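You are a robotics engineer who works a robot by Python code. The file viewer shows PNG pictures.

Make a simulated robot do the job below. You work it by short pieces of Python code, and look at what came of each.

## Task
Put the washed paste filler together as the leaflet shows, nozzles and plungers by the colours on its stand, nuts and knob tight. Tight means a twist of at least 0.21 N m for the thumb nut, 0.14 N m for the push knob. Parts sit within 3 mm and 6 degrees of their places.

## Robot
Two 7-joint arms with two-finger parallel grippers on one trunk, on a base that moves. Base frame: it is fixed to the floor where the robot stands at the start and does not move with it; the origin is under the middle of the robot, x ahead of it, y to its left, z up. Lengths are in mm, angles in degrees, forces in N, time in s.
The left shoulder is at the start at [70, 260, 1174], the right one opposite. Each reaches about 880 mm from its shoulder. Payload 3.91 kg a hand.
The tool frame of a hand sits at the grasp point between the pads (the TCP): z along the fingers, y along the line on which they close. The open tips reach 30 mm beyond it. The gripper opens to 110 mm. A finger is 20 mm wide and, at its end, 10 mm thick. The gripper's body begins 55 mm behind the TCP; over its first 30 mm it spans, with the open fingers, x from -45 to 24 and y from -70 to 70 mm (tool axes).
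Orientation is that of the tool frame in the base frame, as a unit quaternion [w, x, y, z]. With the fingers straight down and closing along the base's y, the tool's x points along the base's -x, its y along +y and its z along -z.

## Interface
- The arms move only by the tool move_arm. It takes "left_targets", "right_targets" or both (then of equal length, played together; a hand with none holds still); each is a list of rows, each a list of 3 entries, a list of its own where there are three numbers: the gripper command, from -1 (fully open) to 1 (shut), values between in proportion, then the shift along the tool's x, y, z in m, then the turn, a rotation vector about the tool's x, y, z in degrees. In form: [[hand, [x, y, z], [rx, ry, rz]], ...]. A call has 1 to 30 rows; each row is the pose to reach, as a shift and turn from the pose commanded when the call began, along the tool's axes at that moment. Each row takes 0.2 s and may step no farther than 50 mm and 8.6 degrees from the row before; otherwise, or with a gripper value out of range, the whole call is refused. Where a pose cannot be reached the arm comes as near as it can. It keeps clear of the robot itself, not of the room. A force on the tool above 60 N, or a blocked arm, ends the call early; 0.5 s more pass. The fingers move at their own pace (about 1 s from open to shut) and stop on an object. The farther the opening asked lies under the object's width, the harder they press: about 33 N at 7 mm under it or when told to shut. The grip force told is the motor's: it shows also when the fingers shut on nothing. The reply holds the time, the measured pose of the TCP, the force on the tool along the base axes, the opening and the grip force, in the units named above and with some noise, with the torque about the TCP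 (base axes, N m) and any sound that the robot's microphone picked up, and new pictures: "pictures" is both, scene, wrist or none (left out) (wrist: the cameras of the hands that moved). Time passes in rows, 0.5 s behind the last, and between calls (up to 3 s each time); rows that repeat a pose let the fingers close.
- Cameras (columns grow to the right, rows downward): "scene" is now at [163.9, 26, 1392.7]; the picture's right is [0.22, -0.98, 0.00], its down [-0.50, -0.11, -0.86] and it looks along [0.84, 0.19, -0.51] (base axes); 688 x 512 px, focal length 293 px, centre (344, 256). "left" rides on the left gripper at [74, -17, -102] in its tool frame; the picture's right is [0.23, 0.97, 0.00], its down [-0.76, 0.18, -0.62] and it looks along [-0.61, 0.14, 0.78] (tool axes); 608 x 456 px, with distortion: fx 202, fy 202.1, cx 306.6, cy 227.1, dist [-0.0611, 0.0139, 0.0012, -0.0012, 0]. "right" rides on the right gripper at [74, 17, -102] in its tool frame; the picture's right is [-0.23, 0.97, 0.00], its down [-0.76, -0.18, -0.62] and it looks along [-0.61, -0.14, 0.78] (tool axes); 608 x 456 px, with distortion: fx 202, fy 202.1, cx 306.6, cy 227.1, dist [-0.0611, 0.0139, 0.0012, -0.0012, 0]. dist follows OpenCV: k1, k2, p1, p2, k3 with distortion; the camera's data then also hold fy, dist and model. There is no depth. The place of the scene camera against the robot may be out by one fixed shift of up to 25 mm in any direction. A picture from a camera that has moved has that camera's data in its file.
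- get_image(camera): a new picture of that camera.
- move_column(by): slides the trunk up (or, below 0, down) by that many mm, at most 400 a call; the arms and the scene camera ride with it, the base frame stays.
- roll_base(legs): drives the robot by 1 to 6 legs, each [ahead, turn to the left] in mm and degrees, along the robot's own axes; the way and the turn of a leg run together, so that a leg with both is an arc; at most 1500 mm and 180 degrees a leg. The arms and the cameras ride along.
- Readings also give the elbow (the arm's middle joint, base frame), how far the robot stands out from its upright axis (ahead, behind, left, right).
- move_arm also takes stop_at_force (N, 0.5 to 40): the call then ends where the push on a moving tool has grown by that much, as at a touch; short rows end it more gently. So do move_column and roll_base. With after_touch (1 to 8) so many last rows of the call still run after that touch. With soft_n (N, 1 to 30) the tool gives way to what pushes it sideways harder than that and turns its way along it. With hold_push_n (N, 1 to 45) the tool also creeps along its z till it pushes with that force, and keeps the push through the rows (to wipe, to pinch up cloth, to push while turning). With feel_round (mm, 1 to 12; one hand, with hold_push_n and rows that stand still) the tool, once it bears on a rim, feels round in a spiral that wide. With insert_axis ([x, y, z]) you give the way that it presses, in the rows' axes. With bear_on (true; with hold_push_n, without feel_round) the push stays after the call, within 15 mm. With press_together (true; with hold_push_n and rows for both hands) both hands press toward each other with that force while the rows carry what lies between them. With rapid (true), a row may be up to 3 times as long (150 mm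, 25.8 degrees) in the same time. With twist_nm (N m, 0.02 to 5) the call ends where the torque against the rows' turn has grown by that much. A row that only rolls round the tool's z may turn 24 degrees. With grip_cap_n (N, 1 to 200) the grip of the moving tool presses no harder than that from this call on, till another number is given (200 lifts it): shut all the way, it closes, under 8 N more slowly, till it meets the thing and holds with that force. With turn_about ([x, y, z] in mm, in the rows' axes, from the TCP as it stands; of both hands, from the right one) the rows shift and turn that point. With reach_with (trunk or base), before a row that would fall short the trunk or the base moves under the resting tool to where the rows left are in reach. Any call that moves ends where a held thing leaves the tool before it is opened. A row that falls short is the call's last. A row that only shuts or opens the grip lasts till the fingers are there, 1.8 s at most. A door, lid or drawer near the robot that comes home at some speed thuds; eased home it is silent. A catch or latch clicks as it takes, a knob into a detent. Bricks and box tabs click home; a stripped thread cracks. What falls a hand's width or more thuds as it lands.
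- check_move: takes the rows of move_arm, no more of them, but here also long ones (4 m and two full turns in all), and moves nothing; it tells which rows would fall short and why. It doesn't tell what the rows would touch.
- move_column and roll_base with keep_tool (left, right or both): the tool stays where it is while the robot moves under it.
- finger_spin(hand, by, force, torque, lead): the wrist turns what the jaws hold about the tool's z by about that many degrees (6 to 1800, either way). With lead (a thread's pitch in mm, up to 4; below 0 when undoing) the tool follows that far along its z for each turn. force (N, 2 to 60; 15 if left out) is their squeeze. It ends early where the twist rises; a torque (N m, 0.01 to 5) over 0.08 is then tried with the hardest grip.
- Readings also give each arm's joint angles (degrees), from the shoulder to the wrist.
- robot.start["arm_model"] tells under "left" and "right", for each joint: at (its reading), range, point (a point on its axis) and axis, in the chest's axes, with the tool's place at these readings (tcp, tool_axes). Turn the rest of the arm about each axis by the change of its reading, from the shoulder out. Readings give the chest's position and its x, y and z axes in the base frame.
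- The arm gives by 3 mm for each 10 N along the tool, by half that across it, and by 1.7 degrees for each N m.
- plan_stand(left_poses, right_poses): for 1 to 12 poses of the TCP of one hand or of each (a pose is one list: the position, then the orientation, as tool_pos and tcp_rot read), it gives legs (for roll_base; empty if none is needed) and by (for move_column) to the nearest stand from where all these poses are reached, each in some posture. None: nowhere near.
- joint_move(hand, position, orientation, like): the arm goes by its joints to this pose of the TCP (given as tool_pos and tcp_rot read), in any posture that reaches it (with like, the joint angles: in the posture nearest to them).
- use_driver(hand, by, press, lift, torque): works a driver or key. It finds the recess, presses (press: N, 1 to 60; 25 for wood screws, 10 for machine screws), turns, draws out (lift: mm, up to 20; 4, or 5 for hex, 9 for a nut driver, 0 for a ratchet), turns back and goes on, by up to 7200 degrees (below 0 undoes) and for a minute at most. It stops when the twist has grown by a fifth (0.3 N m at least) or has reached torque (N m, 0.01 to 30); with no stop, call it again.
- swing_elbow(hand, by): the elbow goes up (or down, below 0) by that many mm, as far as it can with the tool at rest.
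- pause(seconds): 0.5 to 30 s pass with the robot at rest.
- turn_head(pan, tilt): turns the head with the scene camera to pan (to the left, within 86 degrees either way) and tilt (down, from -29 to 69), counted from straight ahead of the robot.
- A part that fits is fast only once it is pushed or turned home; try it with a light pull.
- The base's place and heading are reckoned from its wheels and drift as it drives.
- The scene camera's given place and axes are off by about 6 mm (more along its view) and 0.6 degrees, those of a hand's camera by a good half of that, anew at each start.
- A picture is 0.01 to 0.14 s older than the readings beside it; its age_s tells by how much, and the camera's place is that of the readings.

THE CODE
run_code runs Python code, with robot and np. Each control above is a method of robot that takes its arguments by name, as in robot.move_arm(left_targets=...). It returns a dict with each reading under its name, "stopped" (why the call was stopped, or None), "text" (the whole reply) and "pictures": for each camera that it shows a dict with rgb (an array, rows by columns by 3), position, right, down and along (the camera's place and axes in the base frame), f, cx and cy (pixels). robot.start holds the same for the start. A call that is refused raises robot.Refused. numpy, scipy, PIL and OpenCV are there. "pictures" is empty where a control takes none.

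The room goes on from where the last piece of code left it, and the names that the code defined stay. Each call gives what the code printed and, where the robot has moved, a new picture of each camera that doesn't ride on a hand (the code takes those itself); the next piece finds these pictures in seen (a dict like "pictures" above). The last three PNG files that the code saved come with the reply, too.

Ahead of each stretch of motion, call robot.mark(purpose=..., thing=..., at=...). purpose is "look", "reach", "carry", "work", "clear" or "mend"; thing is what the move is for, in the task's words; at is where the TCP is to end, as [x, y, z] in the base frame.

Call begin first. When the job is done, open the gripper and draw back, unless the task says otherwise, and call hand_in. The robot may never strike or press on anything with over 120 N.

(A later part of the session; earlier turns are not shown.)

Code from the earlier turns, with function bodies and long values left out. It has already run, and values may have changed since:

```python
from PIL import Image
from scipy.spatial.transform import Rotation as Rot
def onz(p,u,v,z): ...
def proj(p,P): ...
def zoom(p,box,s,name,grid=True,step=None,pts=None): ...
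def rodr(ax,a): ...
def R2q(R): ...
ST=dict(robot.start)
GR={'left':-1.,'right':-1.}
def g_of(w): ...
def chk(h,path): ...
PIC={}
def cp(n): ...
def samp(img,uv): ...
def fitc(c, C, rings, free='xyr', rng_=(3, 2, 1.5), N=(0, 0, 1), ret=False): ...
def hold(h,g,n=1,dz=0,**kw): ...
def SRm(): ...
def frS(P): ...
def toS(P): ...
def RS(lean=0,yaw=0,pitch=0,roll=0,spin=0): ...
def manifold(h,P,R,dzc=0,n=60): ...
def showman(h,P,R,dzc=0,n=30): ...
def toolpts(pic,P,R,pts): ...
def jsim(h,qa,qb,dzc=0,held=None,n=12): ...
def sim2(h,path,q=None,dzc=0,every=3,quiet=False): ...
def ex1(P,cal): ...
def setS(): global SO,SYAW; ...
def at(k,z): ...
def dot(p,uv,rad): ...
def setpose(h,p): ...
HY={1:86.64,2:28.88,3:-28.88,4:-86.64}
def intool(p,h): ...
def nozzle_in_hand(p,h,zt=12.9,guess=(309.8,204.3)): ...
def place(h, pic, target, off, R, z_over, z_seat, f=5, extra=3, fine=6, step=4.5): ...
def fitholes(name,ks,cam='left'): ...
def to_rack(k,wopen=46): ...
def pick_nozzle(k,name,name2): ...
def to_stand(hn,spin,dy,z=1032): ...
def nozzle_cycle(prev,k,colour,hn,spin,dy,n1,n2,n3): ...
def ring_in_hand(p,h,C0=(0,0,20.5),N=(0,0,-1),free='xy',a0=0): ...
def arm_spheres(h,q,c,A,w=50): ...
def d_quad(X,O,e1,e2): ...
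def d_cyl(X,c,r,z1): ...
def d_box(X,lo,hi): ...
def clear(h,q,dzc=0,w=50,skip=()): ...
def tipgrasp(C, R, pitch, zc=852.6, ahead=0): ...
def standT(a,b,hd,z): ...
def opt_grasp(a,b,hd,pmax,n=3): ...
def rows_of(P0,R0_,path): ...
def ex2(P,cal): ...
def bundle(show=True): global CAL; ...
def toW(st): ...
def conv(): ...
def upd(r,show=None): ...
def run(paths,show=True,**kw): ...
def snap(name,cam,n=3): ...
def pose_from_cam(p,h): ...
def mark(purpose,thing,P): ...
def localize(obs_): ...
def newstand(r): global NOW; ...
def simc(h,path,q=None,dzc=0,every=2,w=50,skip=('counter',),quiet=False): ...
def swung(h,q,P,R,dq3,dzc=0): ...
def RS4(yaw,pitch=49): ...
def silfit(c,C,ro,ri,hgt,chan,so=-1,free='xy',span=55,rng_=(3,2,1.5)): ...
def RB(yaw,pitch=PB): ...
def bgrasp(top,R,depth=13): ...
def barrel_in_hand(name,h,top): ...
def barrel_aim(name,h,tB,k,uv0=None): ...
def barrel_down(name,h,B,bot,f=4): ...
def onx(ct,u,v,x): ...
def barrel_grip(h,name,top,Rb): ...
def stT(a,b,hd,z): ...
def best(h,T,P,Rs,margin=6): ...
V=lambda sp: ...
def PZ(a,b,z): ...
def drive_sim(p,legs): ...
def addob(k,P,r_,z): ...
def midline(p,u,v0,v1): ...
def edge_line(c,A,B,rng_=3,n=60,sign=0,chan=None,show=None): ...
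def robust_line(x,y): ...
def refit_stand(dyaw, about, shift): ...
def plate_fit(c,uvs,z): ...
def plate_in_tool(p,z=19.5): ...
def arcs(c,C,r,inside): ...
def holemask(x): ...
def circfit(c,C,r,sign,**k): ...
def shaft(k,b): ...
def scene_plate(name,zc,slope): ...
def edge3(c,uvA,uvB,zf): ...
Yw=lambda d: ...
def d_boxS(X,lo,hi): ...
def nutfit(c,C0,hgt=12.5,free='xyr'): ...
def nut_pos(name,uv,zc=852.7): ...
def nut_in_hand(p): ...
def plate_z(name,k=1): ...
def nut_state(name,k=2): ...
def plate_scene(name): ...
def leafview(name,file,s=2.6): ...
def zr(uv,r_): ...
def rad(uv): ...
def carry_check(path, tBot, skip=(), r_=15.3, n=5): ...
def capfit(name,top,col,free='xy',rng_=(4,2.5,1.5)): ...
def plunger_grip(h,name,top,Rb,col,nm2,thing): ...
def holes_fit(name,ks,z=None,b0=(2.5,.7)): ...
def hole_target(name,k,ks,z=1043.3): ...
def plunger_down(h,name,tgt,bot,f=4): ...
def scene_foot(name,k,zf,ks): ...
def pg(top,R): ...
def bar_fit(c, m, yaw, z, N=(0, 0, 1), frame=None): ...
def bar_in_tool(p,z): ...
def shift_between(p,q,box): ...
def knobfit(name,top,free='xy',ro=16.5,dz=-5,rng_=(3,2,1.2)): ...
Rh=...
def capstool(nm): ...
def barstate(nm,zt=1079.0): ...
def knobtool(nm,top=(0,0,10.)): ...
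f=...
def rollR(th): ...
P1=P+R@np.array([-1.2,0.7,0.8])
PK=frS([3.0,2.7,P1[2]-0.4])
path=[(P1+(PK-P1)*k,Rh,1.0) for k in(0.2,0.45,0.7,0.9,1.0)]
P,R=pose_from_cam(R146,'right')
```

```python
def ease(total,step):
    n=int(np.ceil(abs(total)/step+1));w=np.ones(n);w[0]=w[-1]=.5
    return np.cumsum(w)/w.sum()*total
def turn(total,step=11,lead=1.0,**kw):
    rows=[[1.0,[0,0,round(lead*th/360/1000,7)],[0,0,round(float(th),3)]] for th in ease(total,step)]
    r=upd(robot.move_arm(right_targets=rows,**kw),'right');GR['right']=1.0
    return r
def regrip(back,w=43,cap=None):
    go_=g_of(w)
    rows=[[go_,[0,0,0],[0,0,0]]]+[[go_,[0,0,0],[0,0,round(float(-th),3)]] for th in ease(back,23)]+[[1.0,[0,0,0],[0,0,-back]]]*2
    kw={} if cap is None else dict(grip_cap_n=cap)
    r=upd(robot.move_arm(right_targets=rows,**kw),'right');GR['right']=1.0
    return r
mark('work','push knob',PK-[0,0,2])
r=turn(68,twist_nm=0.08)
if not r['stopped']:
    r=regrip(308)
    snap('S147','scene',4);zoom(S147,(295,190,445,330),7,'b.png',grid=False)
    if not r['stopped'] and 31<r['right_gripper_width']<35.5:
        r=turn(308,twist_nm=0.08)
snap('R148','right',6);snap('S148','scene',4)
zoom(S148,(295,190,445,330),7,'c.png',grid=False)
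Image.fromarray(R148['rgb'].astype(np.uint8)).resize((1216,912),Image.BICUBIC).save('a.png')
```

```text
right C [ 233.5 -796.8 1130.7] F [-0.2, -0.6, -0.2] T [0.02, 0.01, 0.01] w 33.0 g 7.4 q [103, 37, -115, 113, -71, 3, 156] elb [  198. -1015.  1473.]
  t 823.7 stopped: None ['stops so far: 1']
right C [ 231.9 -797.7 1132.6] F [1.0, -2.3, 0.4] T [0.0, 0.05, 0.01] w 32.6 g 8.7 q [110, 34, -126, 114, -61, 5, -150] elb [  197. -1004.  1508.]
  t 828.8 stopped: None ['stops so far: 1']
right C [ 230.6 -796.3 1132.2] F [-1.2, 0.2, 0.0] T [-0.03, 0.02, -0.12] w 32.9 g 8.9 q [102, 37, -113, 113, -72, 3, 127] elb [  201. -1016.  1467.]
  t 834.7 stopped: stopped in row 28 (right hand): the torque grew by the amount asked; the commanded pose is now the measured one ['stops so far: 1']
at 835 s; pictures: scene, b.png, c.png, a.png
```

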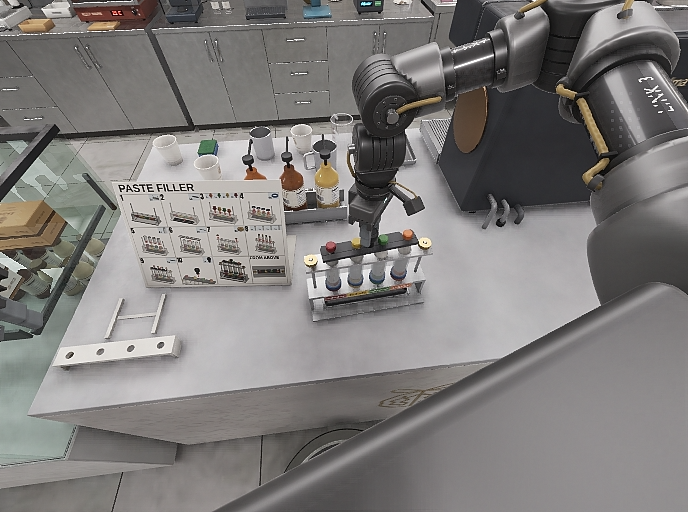

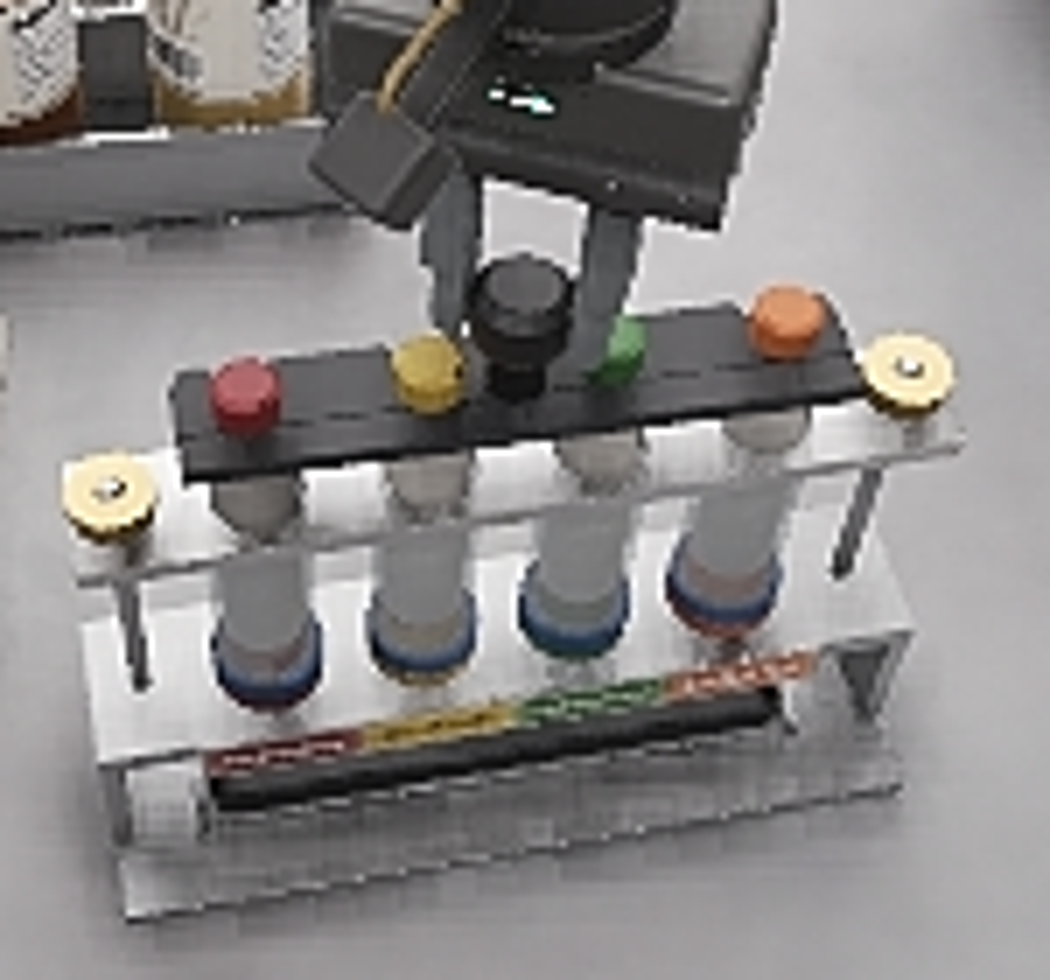

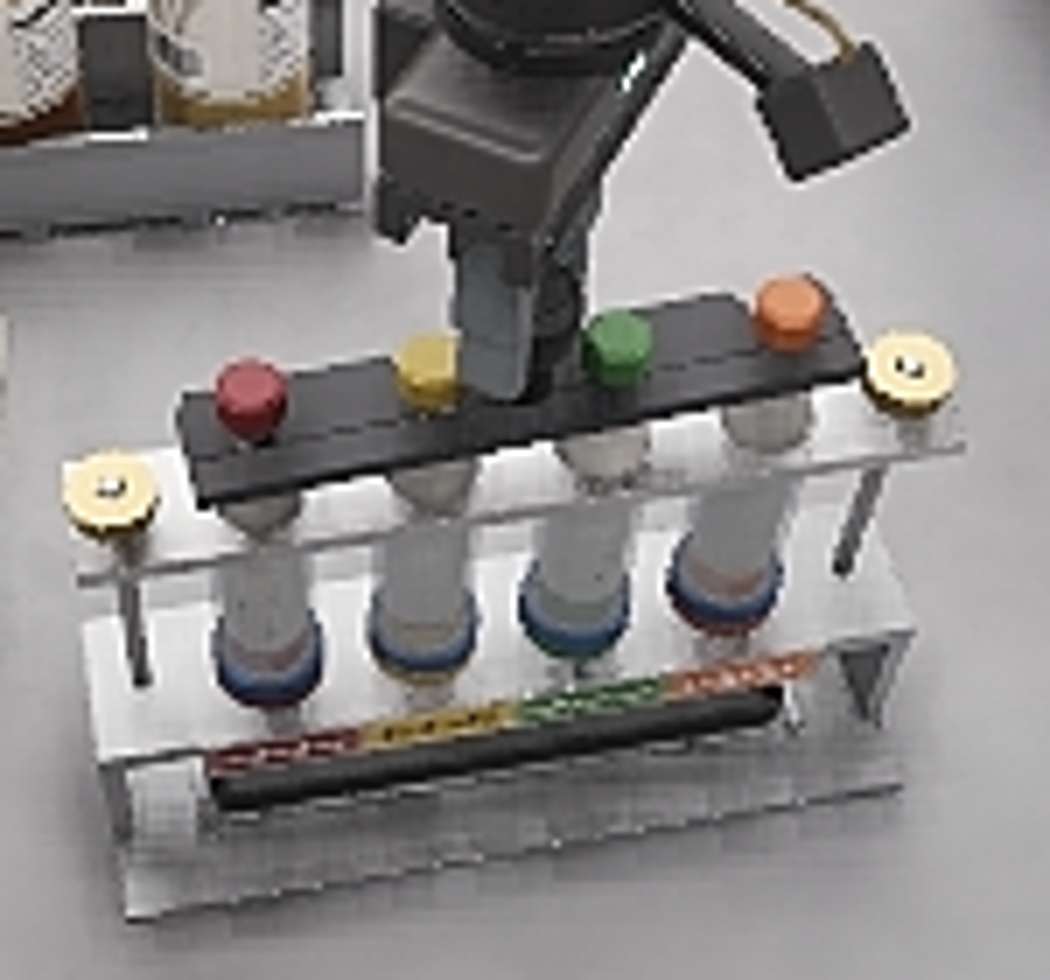

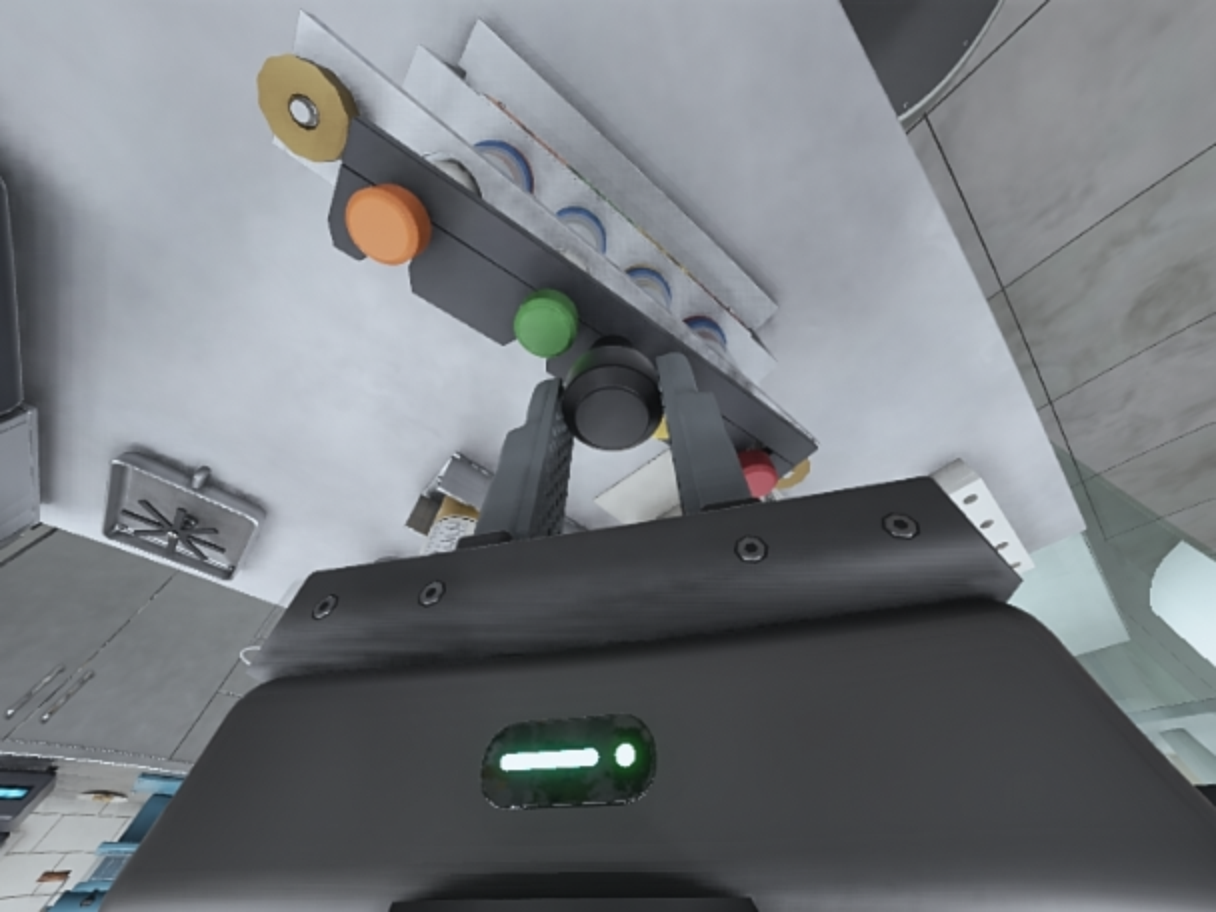

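```python
def baryaw(nm,zt=1079.0):
    c=cp(nm);res=[]
    for yaw in (3,1.5,0,-1.5,-3):
        a=np.radians(yaw)
        def S2(x,y): return frS([2.7+x*np.cos(a)-y*np.sin(a),2.7+x*np.sin(a)+y*np.cos(a),zt])
        try:
            X_,E=edge_line(c,S2(-19.6,-25),S2(-19.6,-100),n=40,rng_=2.5)
            XS=np.array([toS(x) for x in X_]);pp,mad=robust_line(XS[:,1],XS[:,0])
            res.append((len(XS),round(pp[0],2),round(-np.degrees(pp[1]),2),round(mad,2)))
        except Exception as e: pass
    return sorted(res,reverse=True)[:3]
print('R148',baryaw('R148'),'R146',baryaw('R146'),'R143',baryaw('R143'))
mark('work','push knob',PK-[0,0,2])
r=upd(robot.move_arm(right_targets=[[1.0,[0,0,0],[0,0,a]] for a in(0.8,1.8,2.6,3.0)],grip_cap_n=25),'right')
snap('R149','right',4);print(baryaw('R149'))
```

```text
R148 [(39, np.float64(-18.56), np.float64(2.78), np.float64(0.04)), (29, np.float64(-18.42), np.float64(2.56), np.float64(0.06)), (21, np.float64(-16.01), np.float64(-3.04), np.float64(0.34))] R146 [(40, np.float64(-17.09), np.float64(-1.71), np.float64(0.07)), (28, np.float64(-16.76), np.float64(-2.13), np.float64(0.1)), (14, np.float64(-17.16), np.float64(-1.48), np.float64(0.19))] R143 [(40, np.float64(-16.49), np.float64(-0.82), np.float64(0.05)), (30, np.float64(-16.4), np.float64(-0.95), np.float64(0.06)), (30, np.float64(-20.33), np.float64(-0.41), np.float64(0.21))]
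right C [ 231.9 -797.  1131. ] F [0.3, 0.3, 0.6] T [-0.03, -0.02, 0.08] w 32.3 g 21.4 q [102, 37, -113, 113, -72, 3, 129] elb [  203. -1015.  1469.]
  t 835.7 stopped: None ['stops so far: 1']
[(38, np.float64(-18.46), np.float64(0.31), np.float64(0.02)), (38, np.float64(-18.48), np.float64(0.28), np.float64(0.05)), (24, np.float64(-18.06), np.float64(-0.45), np.float64(0.16))]
at 836 s; pictures: scene
```

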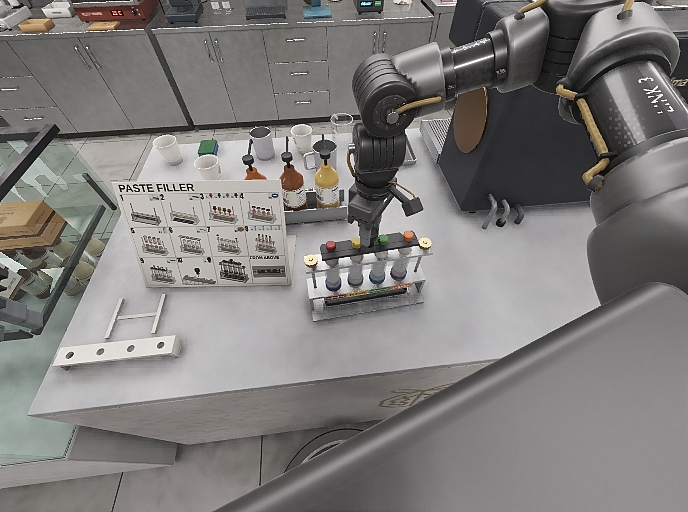

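```python
r=upd(robot.move_arm(right_targets=[[1.0,[0,0,0],[0,0,0.5*(i+1)]] for i in range(30)],twist_nm=0.15),'right')
snap('R150','right',4);print(baryaw('R150'));snap('S150','scene',4)
zoom(S150,(295,190,445,330),7,'c.png',grid=False)
Image.fromarray(R150['rgb'].astype(np.uint8)).resize((1216,912),Image.BICUBIC).save('a.png')
print(r['stopped'])
```

```text
right C [ 233.  -796.6 1131.6] F [-0.4, -0.7, 0.5] T [0.04, 0.03, 0.08] w 32.3 g 21.7 q [102, 37, -113, 113, -72, 3, 139] elb [  202. -1017.  1471.]
  t 842.5 stopped: stopped in row 20 (right hand): the torque grew by the amount asked; the commanded pose is now the measured one ['stops so far: 1']
[(18, np.float64(-18.92), np.float64(-2.17), np.float64(0.13)), (13, np.float64(-15.69), np.float64(-4.06), np.float64(0.09)), (6, np.float64(-15.08), np.float64(-4.82), np.float64(0.09))]
stopped in row 20 (right hand): the torque grew by the amount asked; the commanded pose is now the measured one
at 843 s; pictures: scene, c.png, a.png
```

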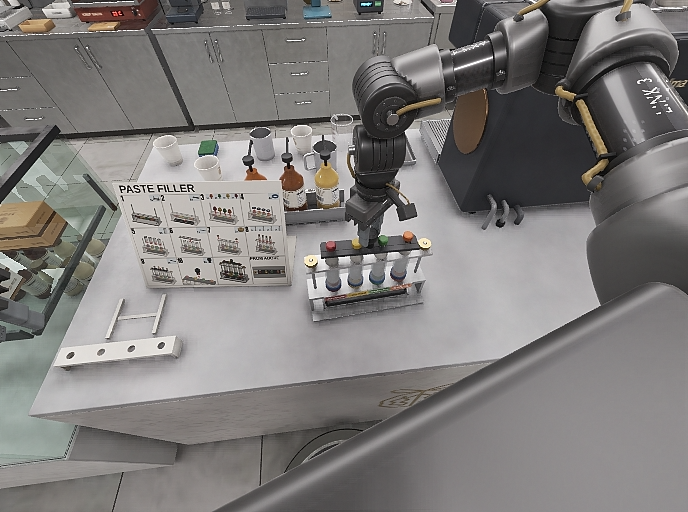

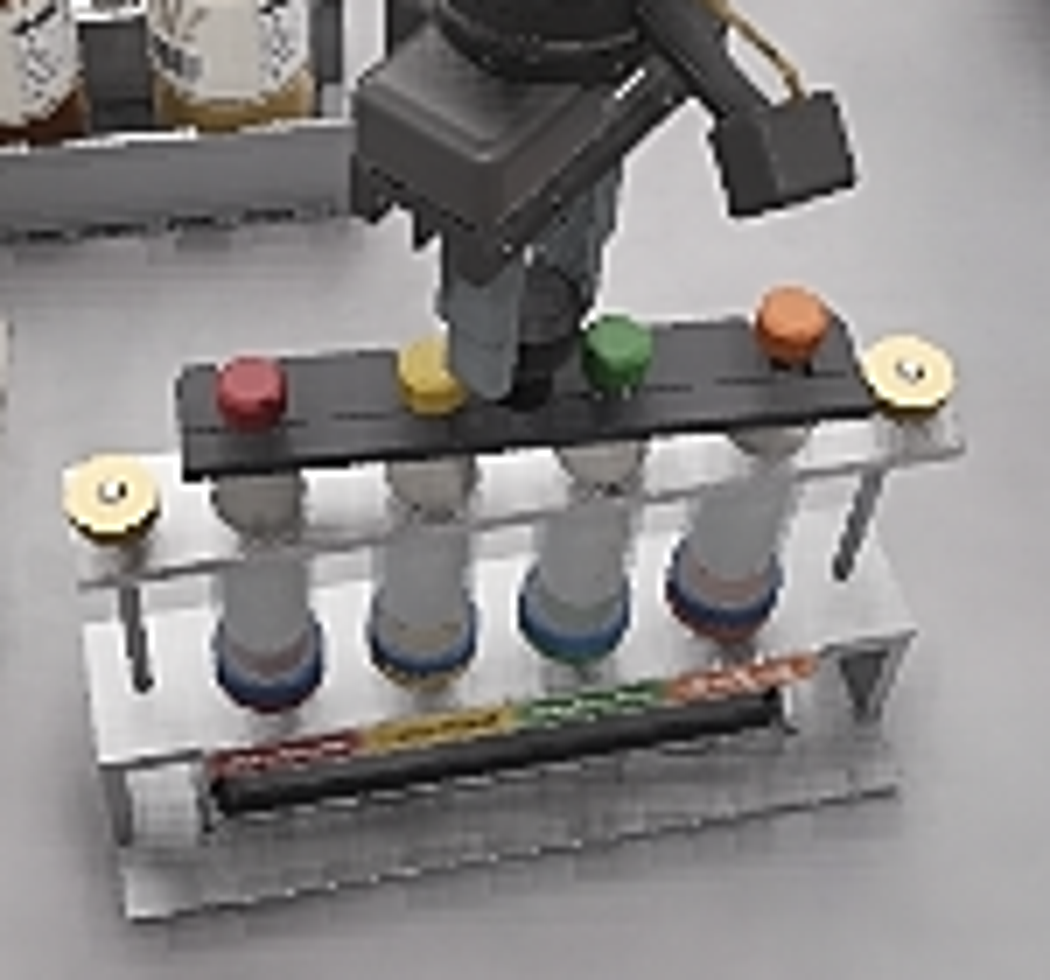

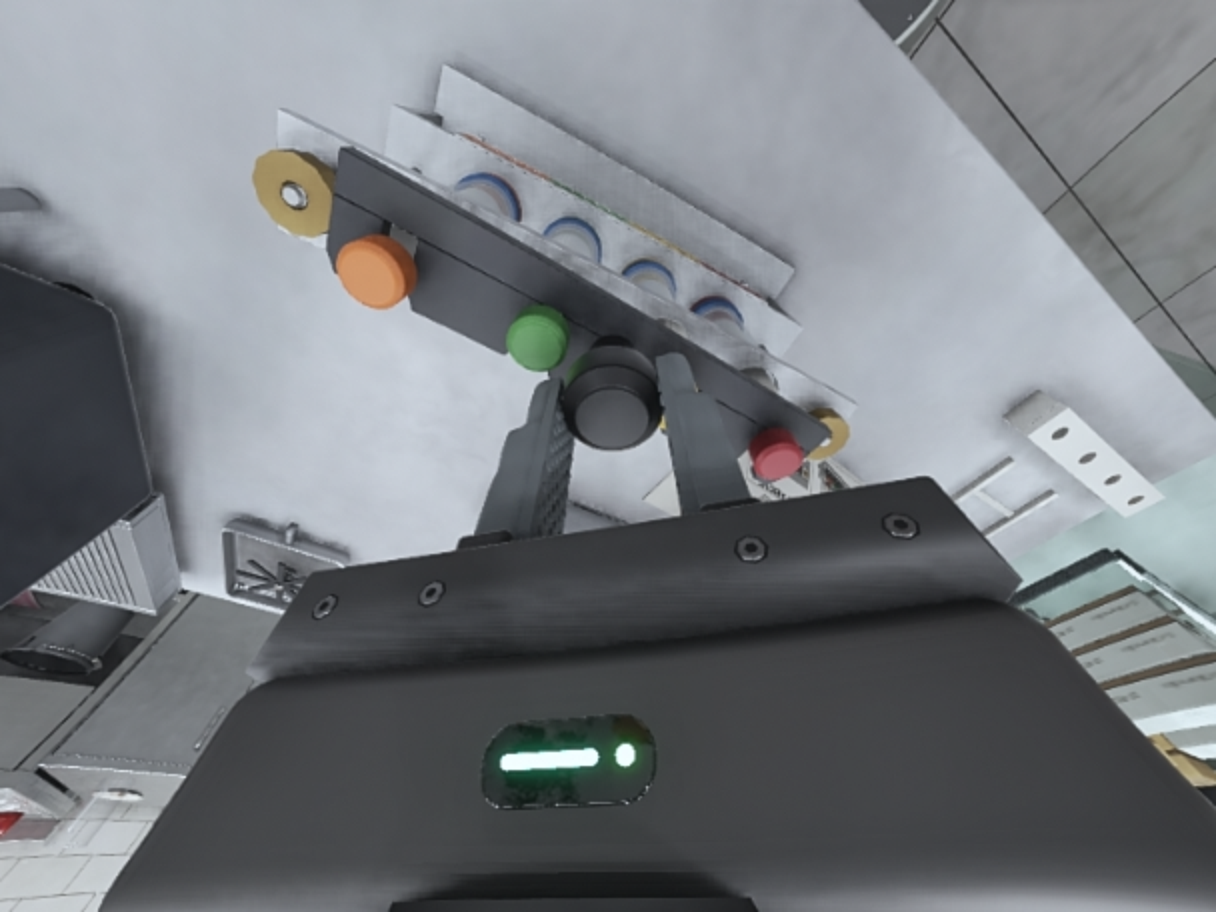

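```python
def baryaw(nm,zt=1079.0):
    c=cp(nm);res=[]
    for x0 in (2.7,0,-2.5):
      for yaw in np.arange(3,-6.1,-1.):
        a=np.radians(yaw)
        def S2(x,y): return frS([x0+x*np.cos(a)-y*np.sin(a),2.7+x*np.sin(a)+y*np.cos(a),zt])
        try:
            X_,E=edge_line(c,S2(-19.6,-25),S2(-19.6,-100),n=40,rng_=2.0,)
            XS=np.array([toS(x) for x in X_]);pp,mad=robust_line(XS[:,1],XS[:,0])
            if len(XS)>30: res.append((round(float(mad),2),len(XS),round(float(pp[0]),2),round(float(-np.degrees(pp[1])),2)))
        except Exception as e: pass
    return sorted(res)[:4]
for nm in('R148','R149','R150'):
    P,R=pose_from_cam(PIC[nm][0],'right');print(nm,toS(P).round(2),np.degrees(Rot.from_matrix(Rh.T@R).as_rotvec()).round(2),'lean',np.degrees((SRm().T@R[:,2])[:2]).round(2),baryaw(nm))
    ct=intool(PIC[nm][0],'right')
    print('   top',knobtool(nm,(1,-.4,6))['C'].round(2),'foot',fitc(ct,np.array([0,-.8,50.5]),[dict(r=10.5,chan=[1,1,1],sign=1,ang=np.arange(-40,65,4.))],free='xy',rng_=(3,2,1))['C'].round(2))
for i,col in((3,'G'),(4,'O'),(1,'R')):
    f=capfit('R150',frS([3,HY[i]+2,1096]),col,free='xy');print(i,toS(f['C']).round(2))
zoom(R150,(130,50,440,250),4,'a.png',grid=False)
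```

```text
R148 [   3.23    3.6  1131.76] [-0.2   0.37 38.46] lean [-0.3  -0.27] [(0.03, 35, -18.35, 2.63), (0.03, 39, -18.64, 2.87), (0.05, 38, -18.49, 2.69), (0.37, 31, -19.98, -4.41)]
   top [ 1.72 -0.59  5.4 ] foot [ 0.48 -0.44 50.5 ]
R149 [   3.47    2.64 1131.5 ] [-0.24  0.3  40.98] lean [-0.33 -0.19] [(0.03, 39, -18.51, 0.33), (0.04, 39, -18.56, 0.4), (0.05, 31, -18.64, 0.52)]
   top [ 1.68 -0.66  5.51] foot [ 0.49 -0.49 50.5 ]
R150 [   4.61    2.82 1132.62] [-0.39  0.37 50.94] lean [-0.5  -0.16] [(0.04, 39, -17.96, -4.34), (0.05, 40, -17.84, -4.44), (0.3, 31, -19.33, -1.7), (0.31, 34, -23.38, -2.59)]
   top [ 0.02 -0.94  7.02] foot [ 0.52 -0.5  50.5 ]
cap [ 236.5  -827.92 1096.  ] [11. 11.] 0.12 [43, 43]
3 [   5.87  -28.59 1096.  ]
cap [ 240.79 -887.09 1096.  ] [11. 11.] 0.08 [43, 43]
4 [   6.46  -87.92 1096.  ]
cap [ 234.17 -708.08 1096.  ] [11. 11.] 0.06 [24, 31]
1 [  11.01   91.16 1096.  ]
at 843 s; pictures: a.png
```

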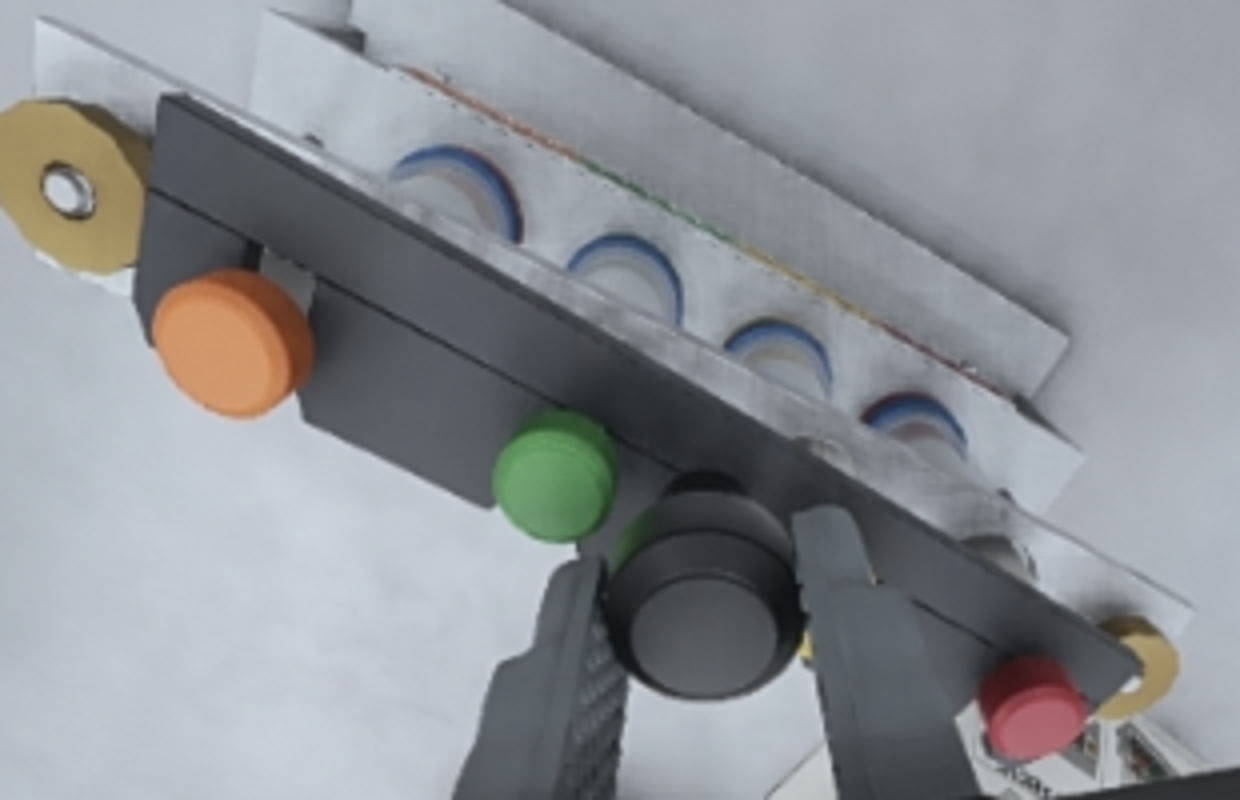

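```python
P,R=pose_from_cam(R150,'right')
back=R.T@SRm()[:,0];back[2]=0
rows=[[1.0,(back*1.8*k/1000).round(6).tolist(),[0,0,0.8*k]] for k in (0.2,0.4,0.6,0.8,1,1,1,1)]
r=upd(robot.move_arm(right_targets=rows),'right')
print([l for l in r['text'].split('\n') if 'right_mean' in l or 'torque' in l])
snap('R151','right',4);P,R=pose_from_cam(R151,'right');print(toS(P).round(2),np.degrees(Rot.from_matrix(Rh.T@R).as_rotvec()).round(2),baryaw('R151'))
for i,col in((3,'G'),(4,'O'),(1,'R')):
    f=capfit('R151',frS([6,HY[i]+2,1096]),col,free='xy');print(i,toS(f['C']).round(2))
```

```text
right C [ 233.3 -796.8 1131.6] F [-2.0, -1.8, 0.4] T [0.0, 0.16, 0.24] w 32.3 g 21.4 q [102, 37, -113, 112, -72, 3, 139] elb [  202. -1017.  1471.]
  t 844.3 stopped: None ['stops so far: 1']
['left_wrist_torque: [-0.03, 0.0, 0.04]', 'right_mean force: [-2.81, -0.98, -0.26]', 'right_wrist_torque: [0.0, 0.16, 0.24]']
[   2.28    2.78 1132.28] [-0.36  0.43 51.33] [(0.04, 38, -20.48, -4.13), (0.04, 40, -20.28, -4.27), (0.05, 31, -20.31, -4.25), (0.06, 40, -20.3, -4.26)]
cap [ 233.95 -828.18 1096.  ] [11. 11.] 0.12 [43, 43]
3 [   3.31  -28.69 1096.  ]
cap [ 238.5  -887.24 1096.  ] [11. 11.] 0.09 [43, 43]
4 [   4.18  -87.92 1096.  ]
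cap [ 231.95 -708.94 1096.  ] [11. 11.] 0.1 [43, 43]
1 [   8.74   90.44 1096.  ]
at 844 s; pictures: scene
```

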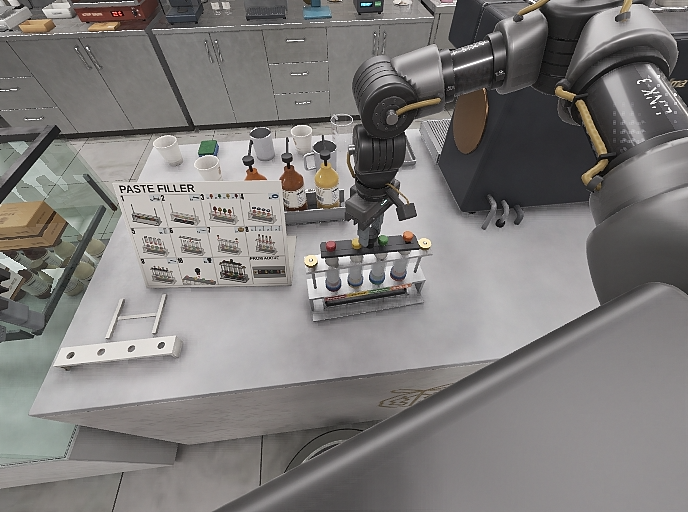

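```python
P,R=pose_from_cam(R151,'right')
back=R.T@SRm()[:,0];back[2]=0
mark('work','push bar',frS([4,2.7,1131.5]))
rows=[[1.0,(back*2.3*k2/1000).round(6).tolist(),[0,0,-4.0*k]] for k,k2 in ((0.15,0),(0.35,0.2),(0.55,0.45),(0.75,0.7),(0.9,0.9),(1,1),(1,1),(1,1))]
r=upd(robot.move_arm(right_targets=rows),'right')
print([l for l in r['text'].split('\n') if 'right_mean' in l])
snap('R152','right',6);P,R=pose_from_cam(R152,'right');print(toS(P).round(2),np.degrees(Rot.from_matrix(Rh.T@R).as_rotvec()).round(2),baryaw('R152'))
for i,col in((3,'G'),(4,'O'),(1,'R')):
    f=capfit('R152',frS([5,HY[i]+2,1096]),col,free='xy');print(i,toS(f['C']).round(2))
zoom(R152,(130,30,440,250),4,'a.png',grid=False)
snap('S152','scene',6);zoom(S152,(295,190,445,330),7,'c.png',grid=False)
```

```text
right C [ 235.  -796.9 1131. ] F [-1.5, 0.7, 0.3] T [-0.02, 0.03, -0.03] w 32.3 g 21.3 q [102, 37, -113, 112, -72, 3, 135] elb [  203. -1016.  1471.]
  t 846.0 stopped: None ['stops so far: 1']
['right_mean force: [-0.83, 0.25, 0.24]']
[   6.86    2.24 1131.7 ] [-0.42  0.47 47.85] [(0.05, 39, -15.57, -0.94), (0.09, 33, -16.06, -0.59), (0.26, 31, -24.16, -1.62), (0.29, 36, -23.29, -3.03)]
cap [ 236.22 -828.34 1096.  ] [11. 11.] 0.14 [43, 43]
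3 [   5.57  -28.99 1096.  ]
cap [ 241.02 -886.95 1096.  ] [11. 11.] 0.08 [43, 43]
4 [   6.7   -87.78 1096.  ]
cap [ 230.87 -709.98 1096.  ] [11. 11.] 0.08 [43, 43]
1 [   7.6    89.47 1096.  ]
at 846 s; pictures: scene, a.png, c.png
```

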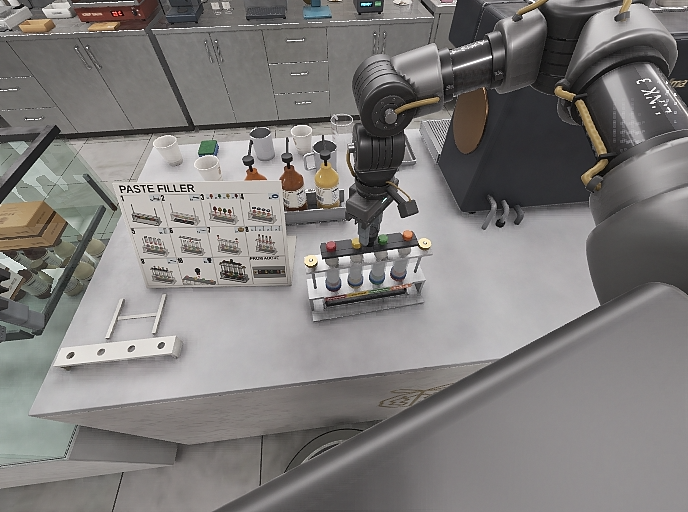

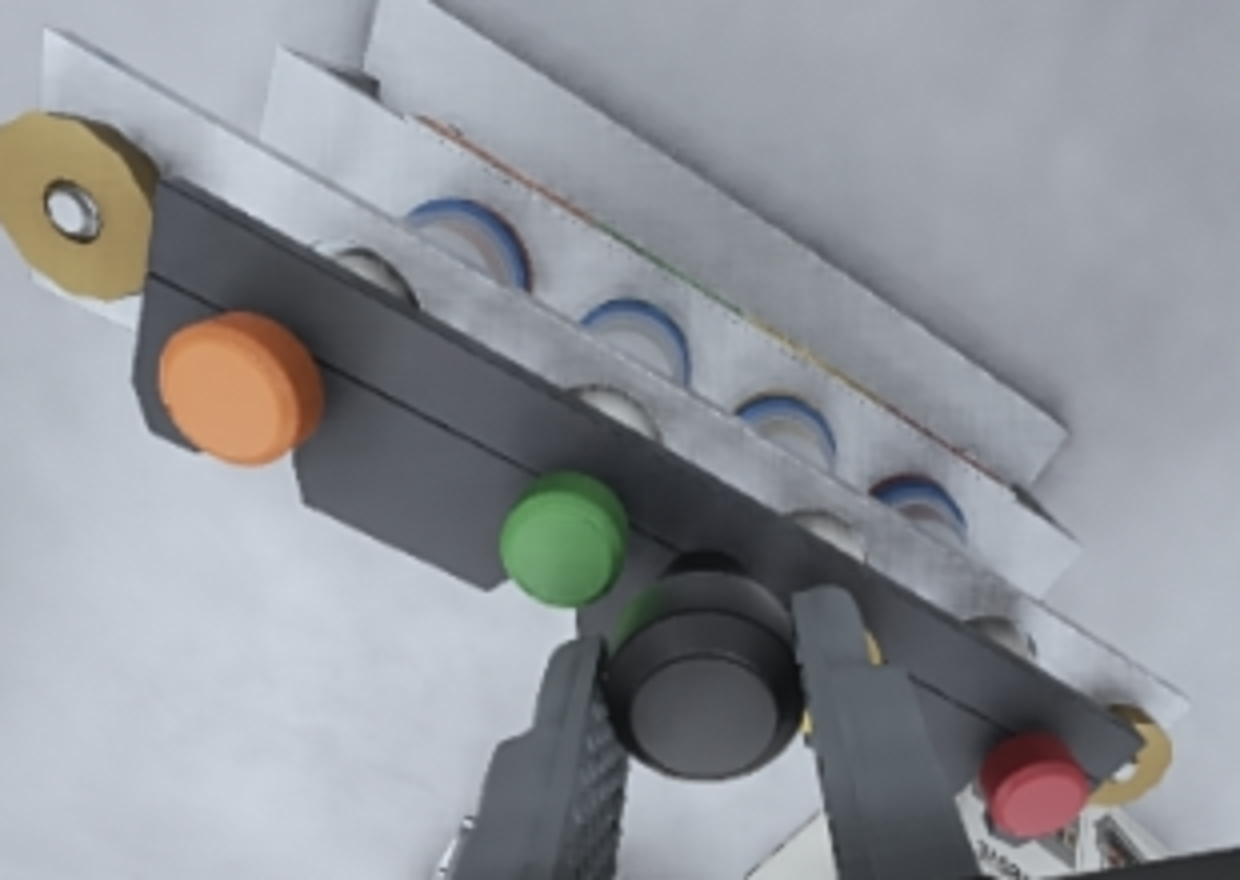

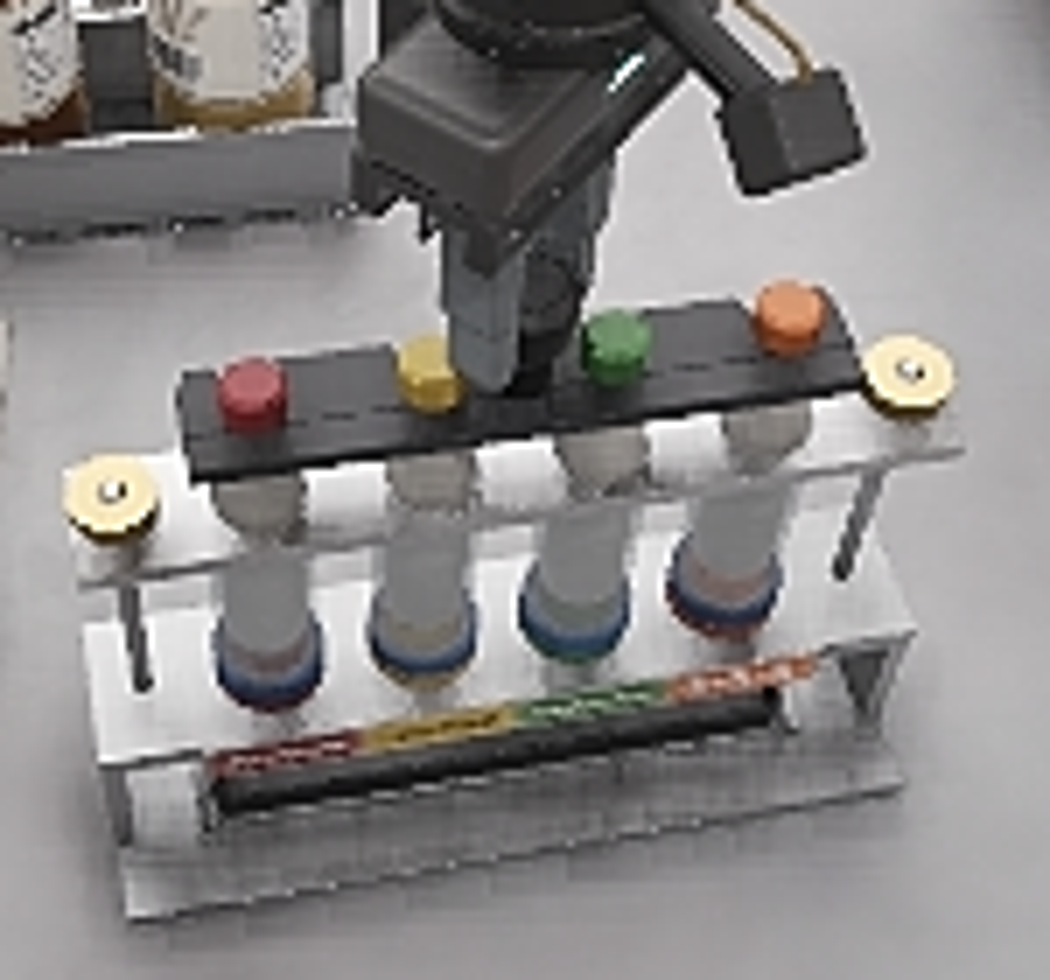

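```python
def edgeS(nm,x0,y0,y1,z,yaw=0,rng_=2.0):
    c=cp(nm);t=np.tan(np.radians(yaw))
    X_,E=edge_line(c,frS([x0-t*y0,y0,z]),frS([x0-t*y1,y1,z]),n=50,rng_=rng_)
    XS=np.array([toS(x) for x in X_]);pp,mad=robust_line(XS[:,1],XS[:,0]);return (len(XS),round(float(pp[0]),2),round(float(-np.degrees(pp[1])),2),round(float(mad),2))
for nm,uvs in (('R152',[(141,37),(234,88),(426,203)]),('R143',[])):
    c=cp(nm);print(nm,'cam',toS(np.array(c['position'])).round(1),[toS(onz(c,u,v,1042)).round(1) for u,v in uvs])
    for x0 in (-20,-22,-24,-26,-28):
        try: print('  plate',x0,edgeS(nm,x0,-130,-10,1042,-0.4))
        except Exception as e: pass
zoom(R143,(225,0,365,200),5,'a.png',pts=np.array([proj(cp('R143'),frS([-23,y,1042])) for y in(-120,-90,-60,-30,0)]))
```

```text
R152 cam [ -57.3  -34.1 1235. ] [array([ -19.4, -148.2, 1042. ]), array([ -20.1,  -79.1, 1042. ]), array([ -18.9,  144.6, 1042. ])]
  plate -20 (43, -18.96, -0.3, 0.18)
  plate -22 (15, -21.18, -1.73, 0.7)
  plate -24 (21, -24.43, -0.02, 0.74)
  plate -26 (10, -25.99, 0.14, 0.43)
  plate -28 (19, -28.55, 0.21, 0.3)
R143 cam [ -13.8  -70.3 1236.2] []
  plate -20 (5, 6.95, -14.01, 0.03)
  plate -22 (43, -22.33, -0.04, 0.14)
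  plate -24 (20, -22.3, -0.86, 0.17)
  plate -26 (6, -24.32, -0.86, 0.15)
  plate -28 (5, -29.91, 3.18, 0.22)
at 846 s; pictures: a.png
```

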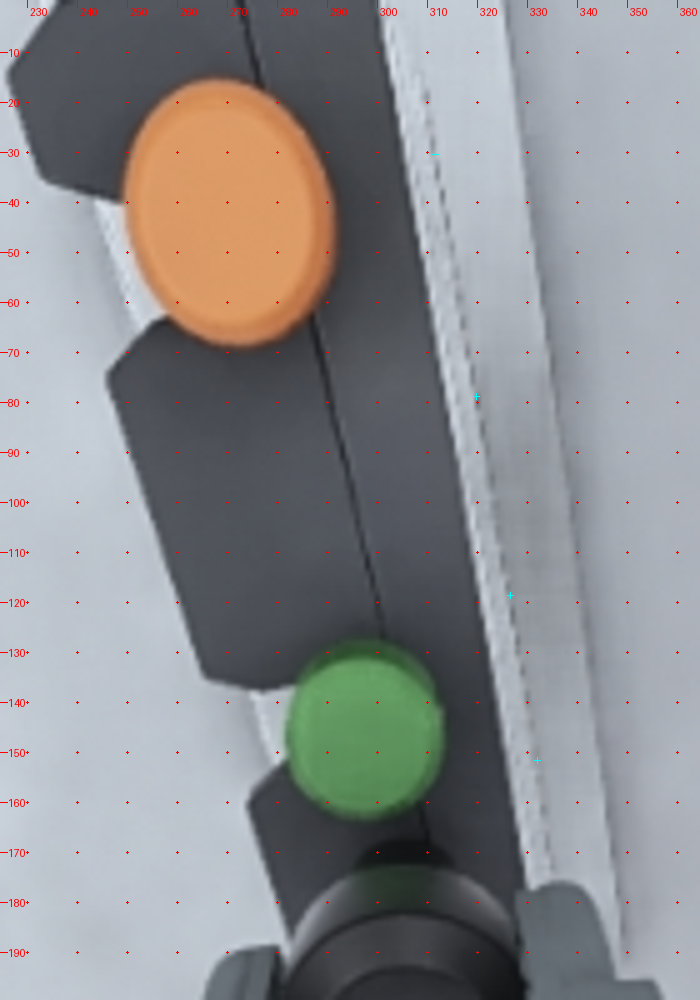

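```python
rows=[[1.0,(back*1.5*k/1000).round(6).tolist(),[0,0,-0.55*k]] for k in (0.3,0.65,1,1,1)]
r=upd(robot.move_arm(right_targets=rows),'right')
print([l for l in r['text'].split('\n') if 'right_mean' in l])
snap('R153','right',6);P,R=pose_from_cam(R153,'right');print(toS(P).round(2),np.degrees(Rot.from_matrix(Rh.T@R).as_rotvec()).round(2))
def rel(nm):
    b=max([edgeS(nm,x0,-100,-25,1079,yw) for x0 in(-13,-14.5,-16,-17.5,-19) for yw in(0,-1)],key=lambda t:t[0]-60*t[3])
    p=max([edgeS(nm,x0,-130,-10,1042,-0.3) for x0 in(-17,-18.5,-20,-21.5,-23)],key=lambda t:t[0]-30*t[3])
    print(nm,'bar',b,'plate',p,'offset',round(b[1]-p[1],2))
    for i,col in((3,'G'),(4,'O'),(1,'R')):
        try:
            f=capfit(nm,frS([b[1]+21,HY[i]+2,1097]),col,free='xy');print(i,toS(f['C']).round(2))
        except Exception as e: print(i,e)
rel('R153')
zoom(R153,(130,30,440,250),4,'a.png',grid=False)
```

```text
right C [ 234.9 -796.5 1131. ] F [-2.4, -1.7, 0.6] T [0.0, 0.18, -0.07] w 32.3 g 21.5 q [102, 37, -113, 112, -72, 4, 134] elb [  203. -1016.  1471.]
  t 847.2 stopped: None ['stops so far: 1']
['right_mean force: [-2.86, -1.03, 0.35]']
[   6.91    2.37 1130.93] [-0.41  0.54 47.13]
R153 bar (48, -15.74, -0.22, 0.03) plate (43, -20.38, -0.39, 0.08) offset 4.64
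cap [ 235.91 -828.29 1097.  ] [11. 11.] 0.26 [43, 43]
3 [   5.26  -28.92 1097.  ]
cap [ 239.35 -886.44 1097.  ] [11. 11.] 0.18 [43, 43]
4 [   5.07  -87.17 1097.  ]
cap [ 229.12 -711.41 1097.  ] [11. 11.] 0.26 [43, 43]
1 [   5.76   88.15 1097.  ]
at 847 s; pictures: scene, a.png
```

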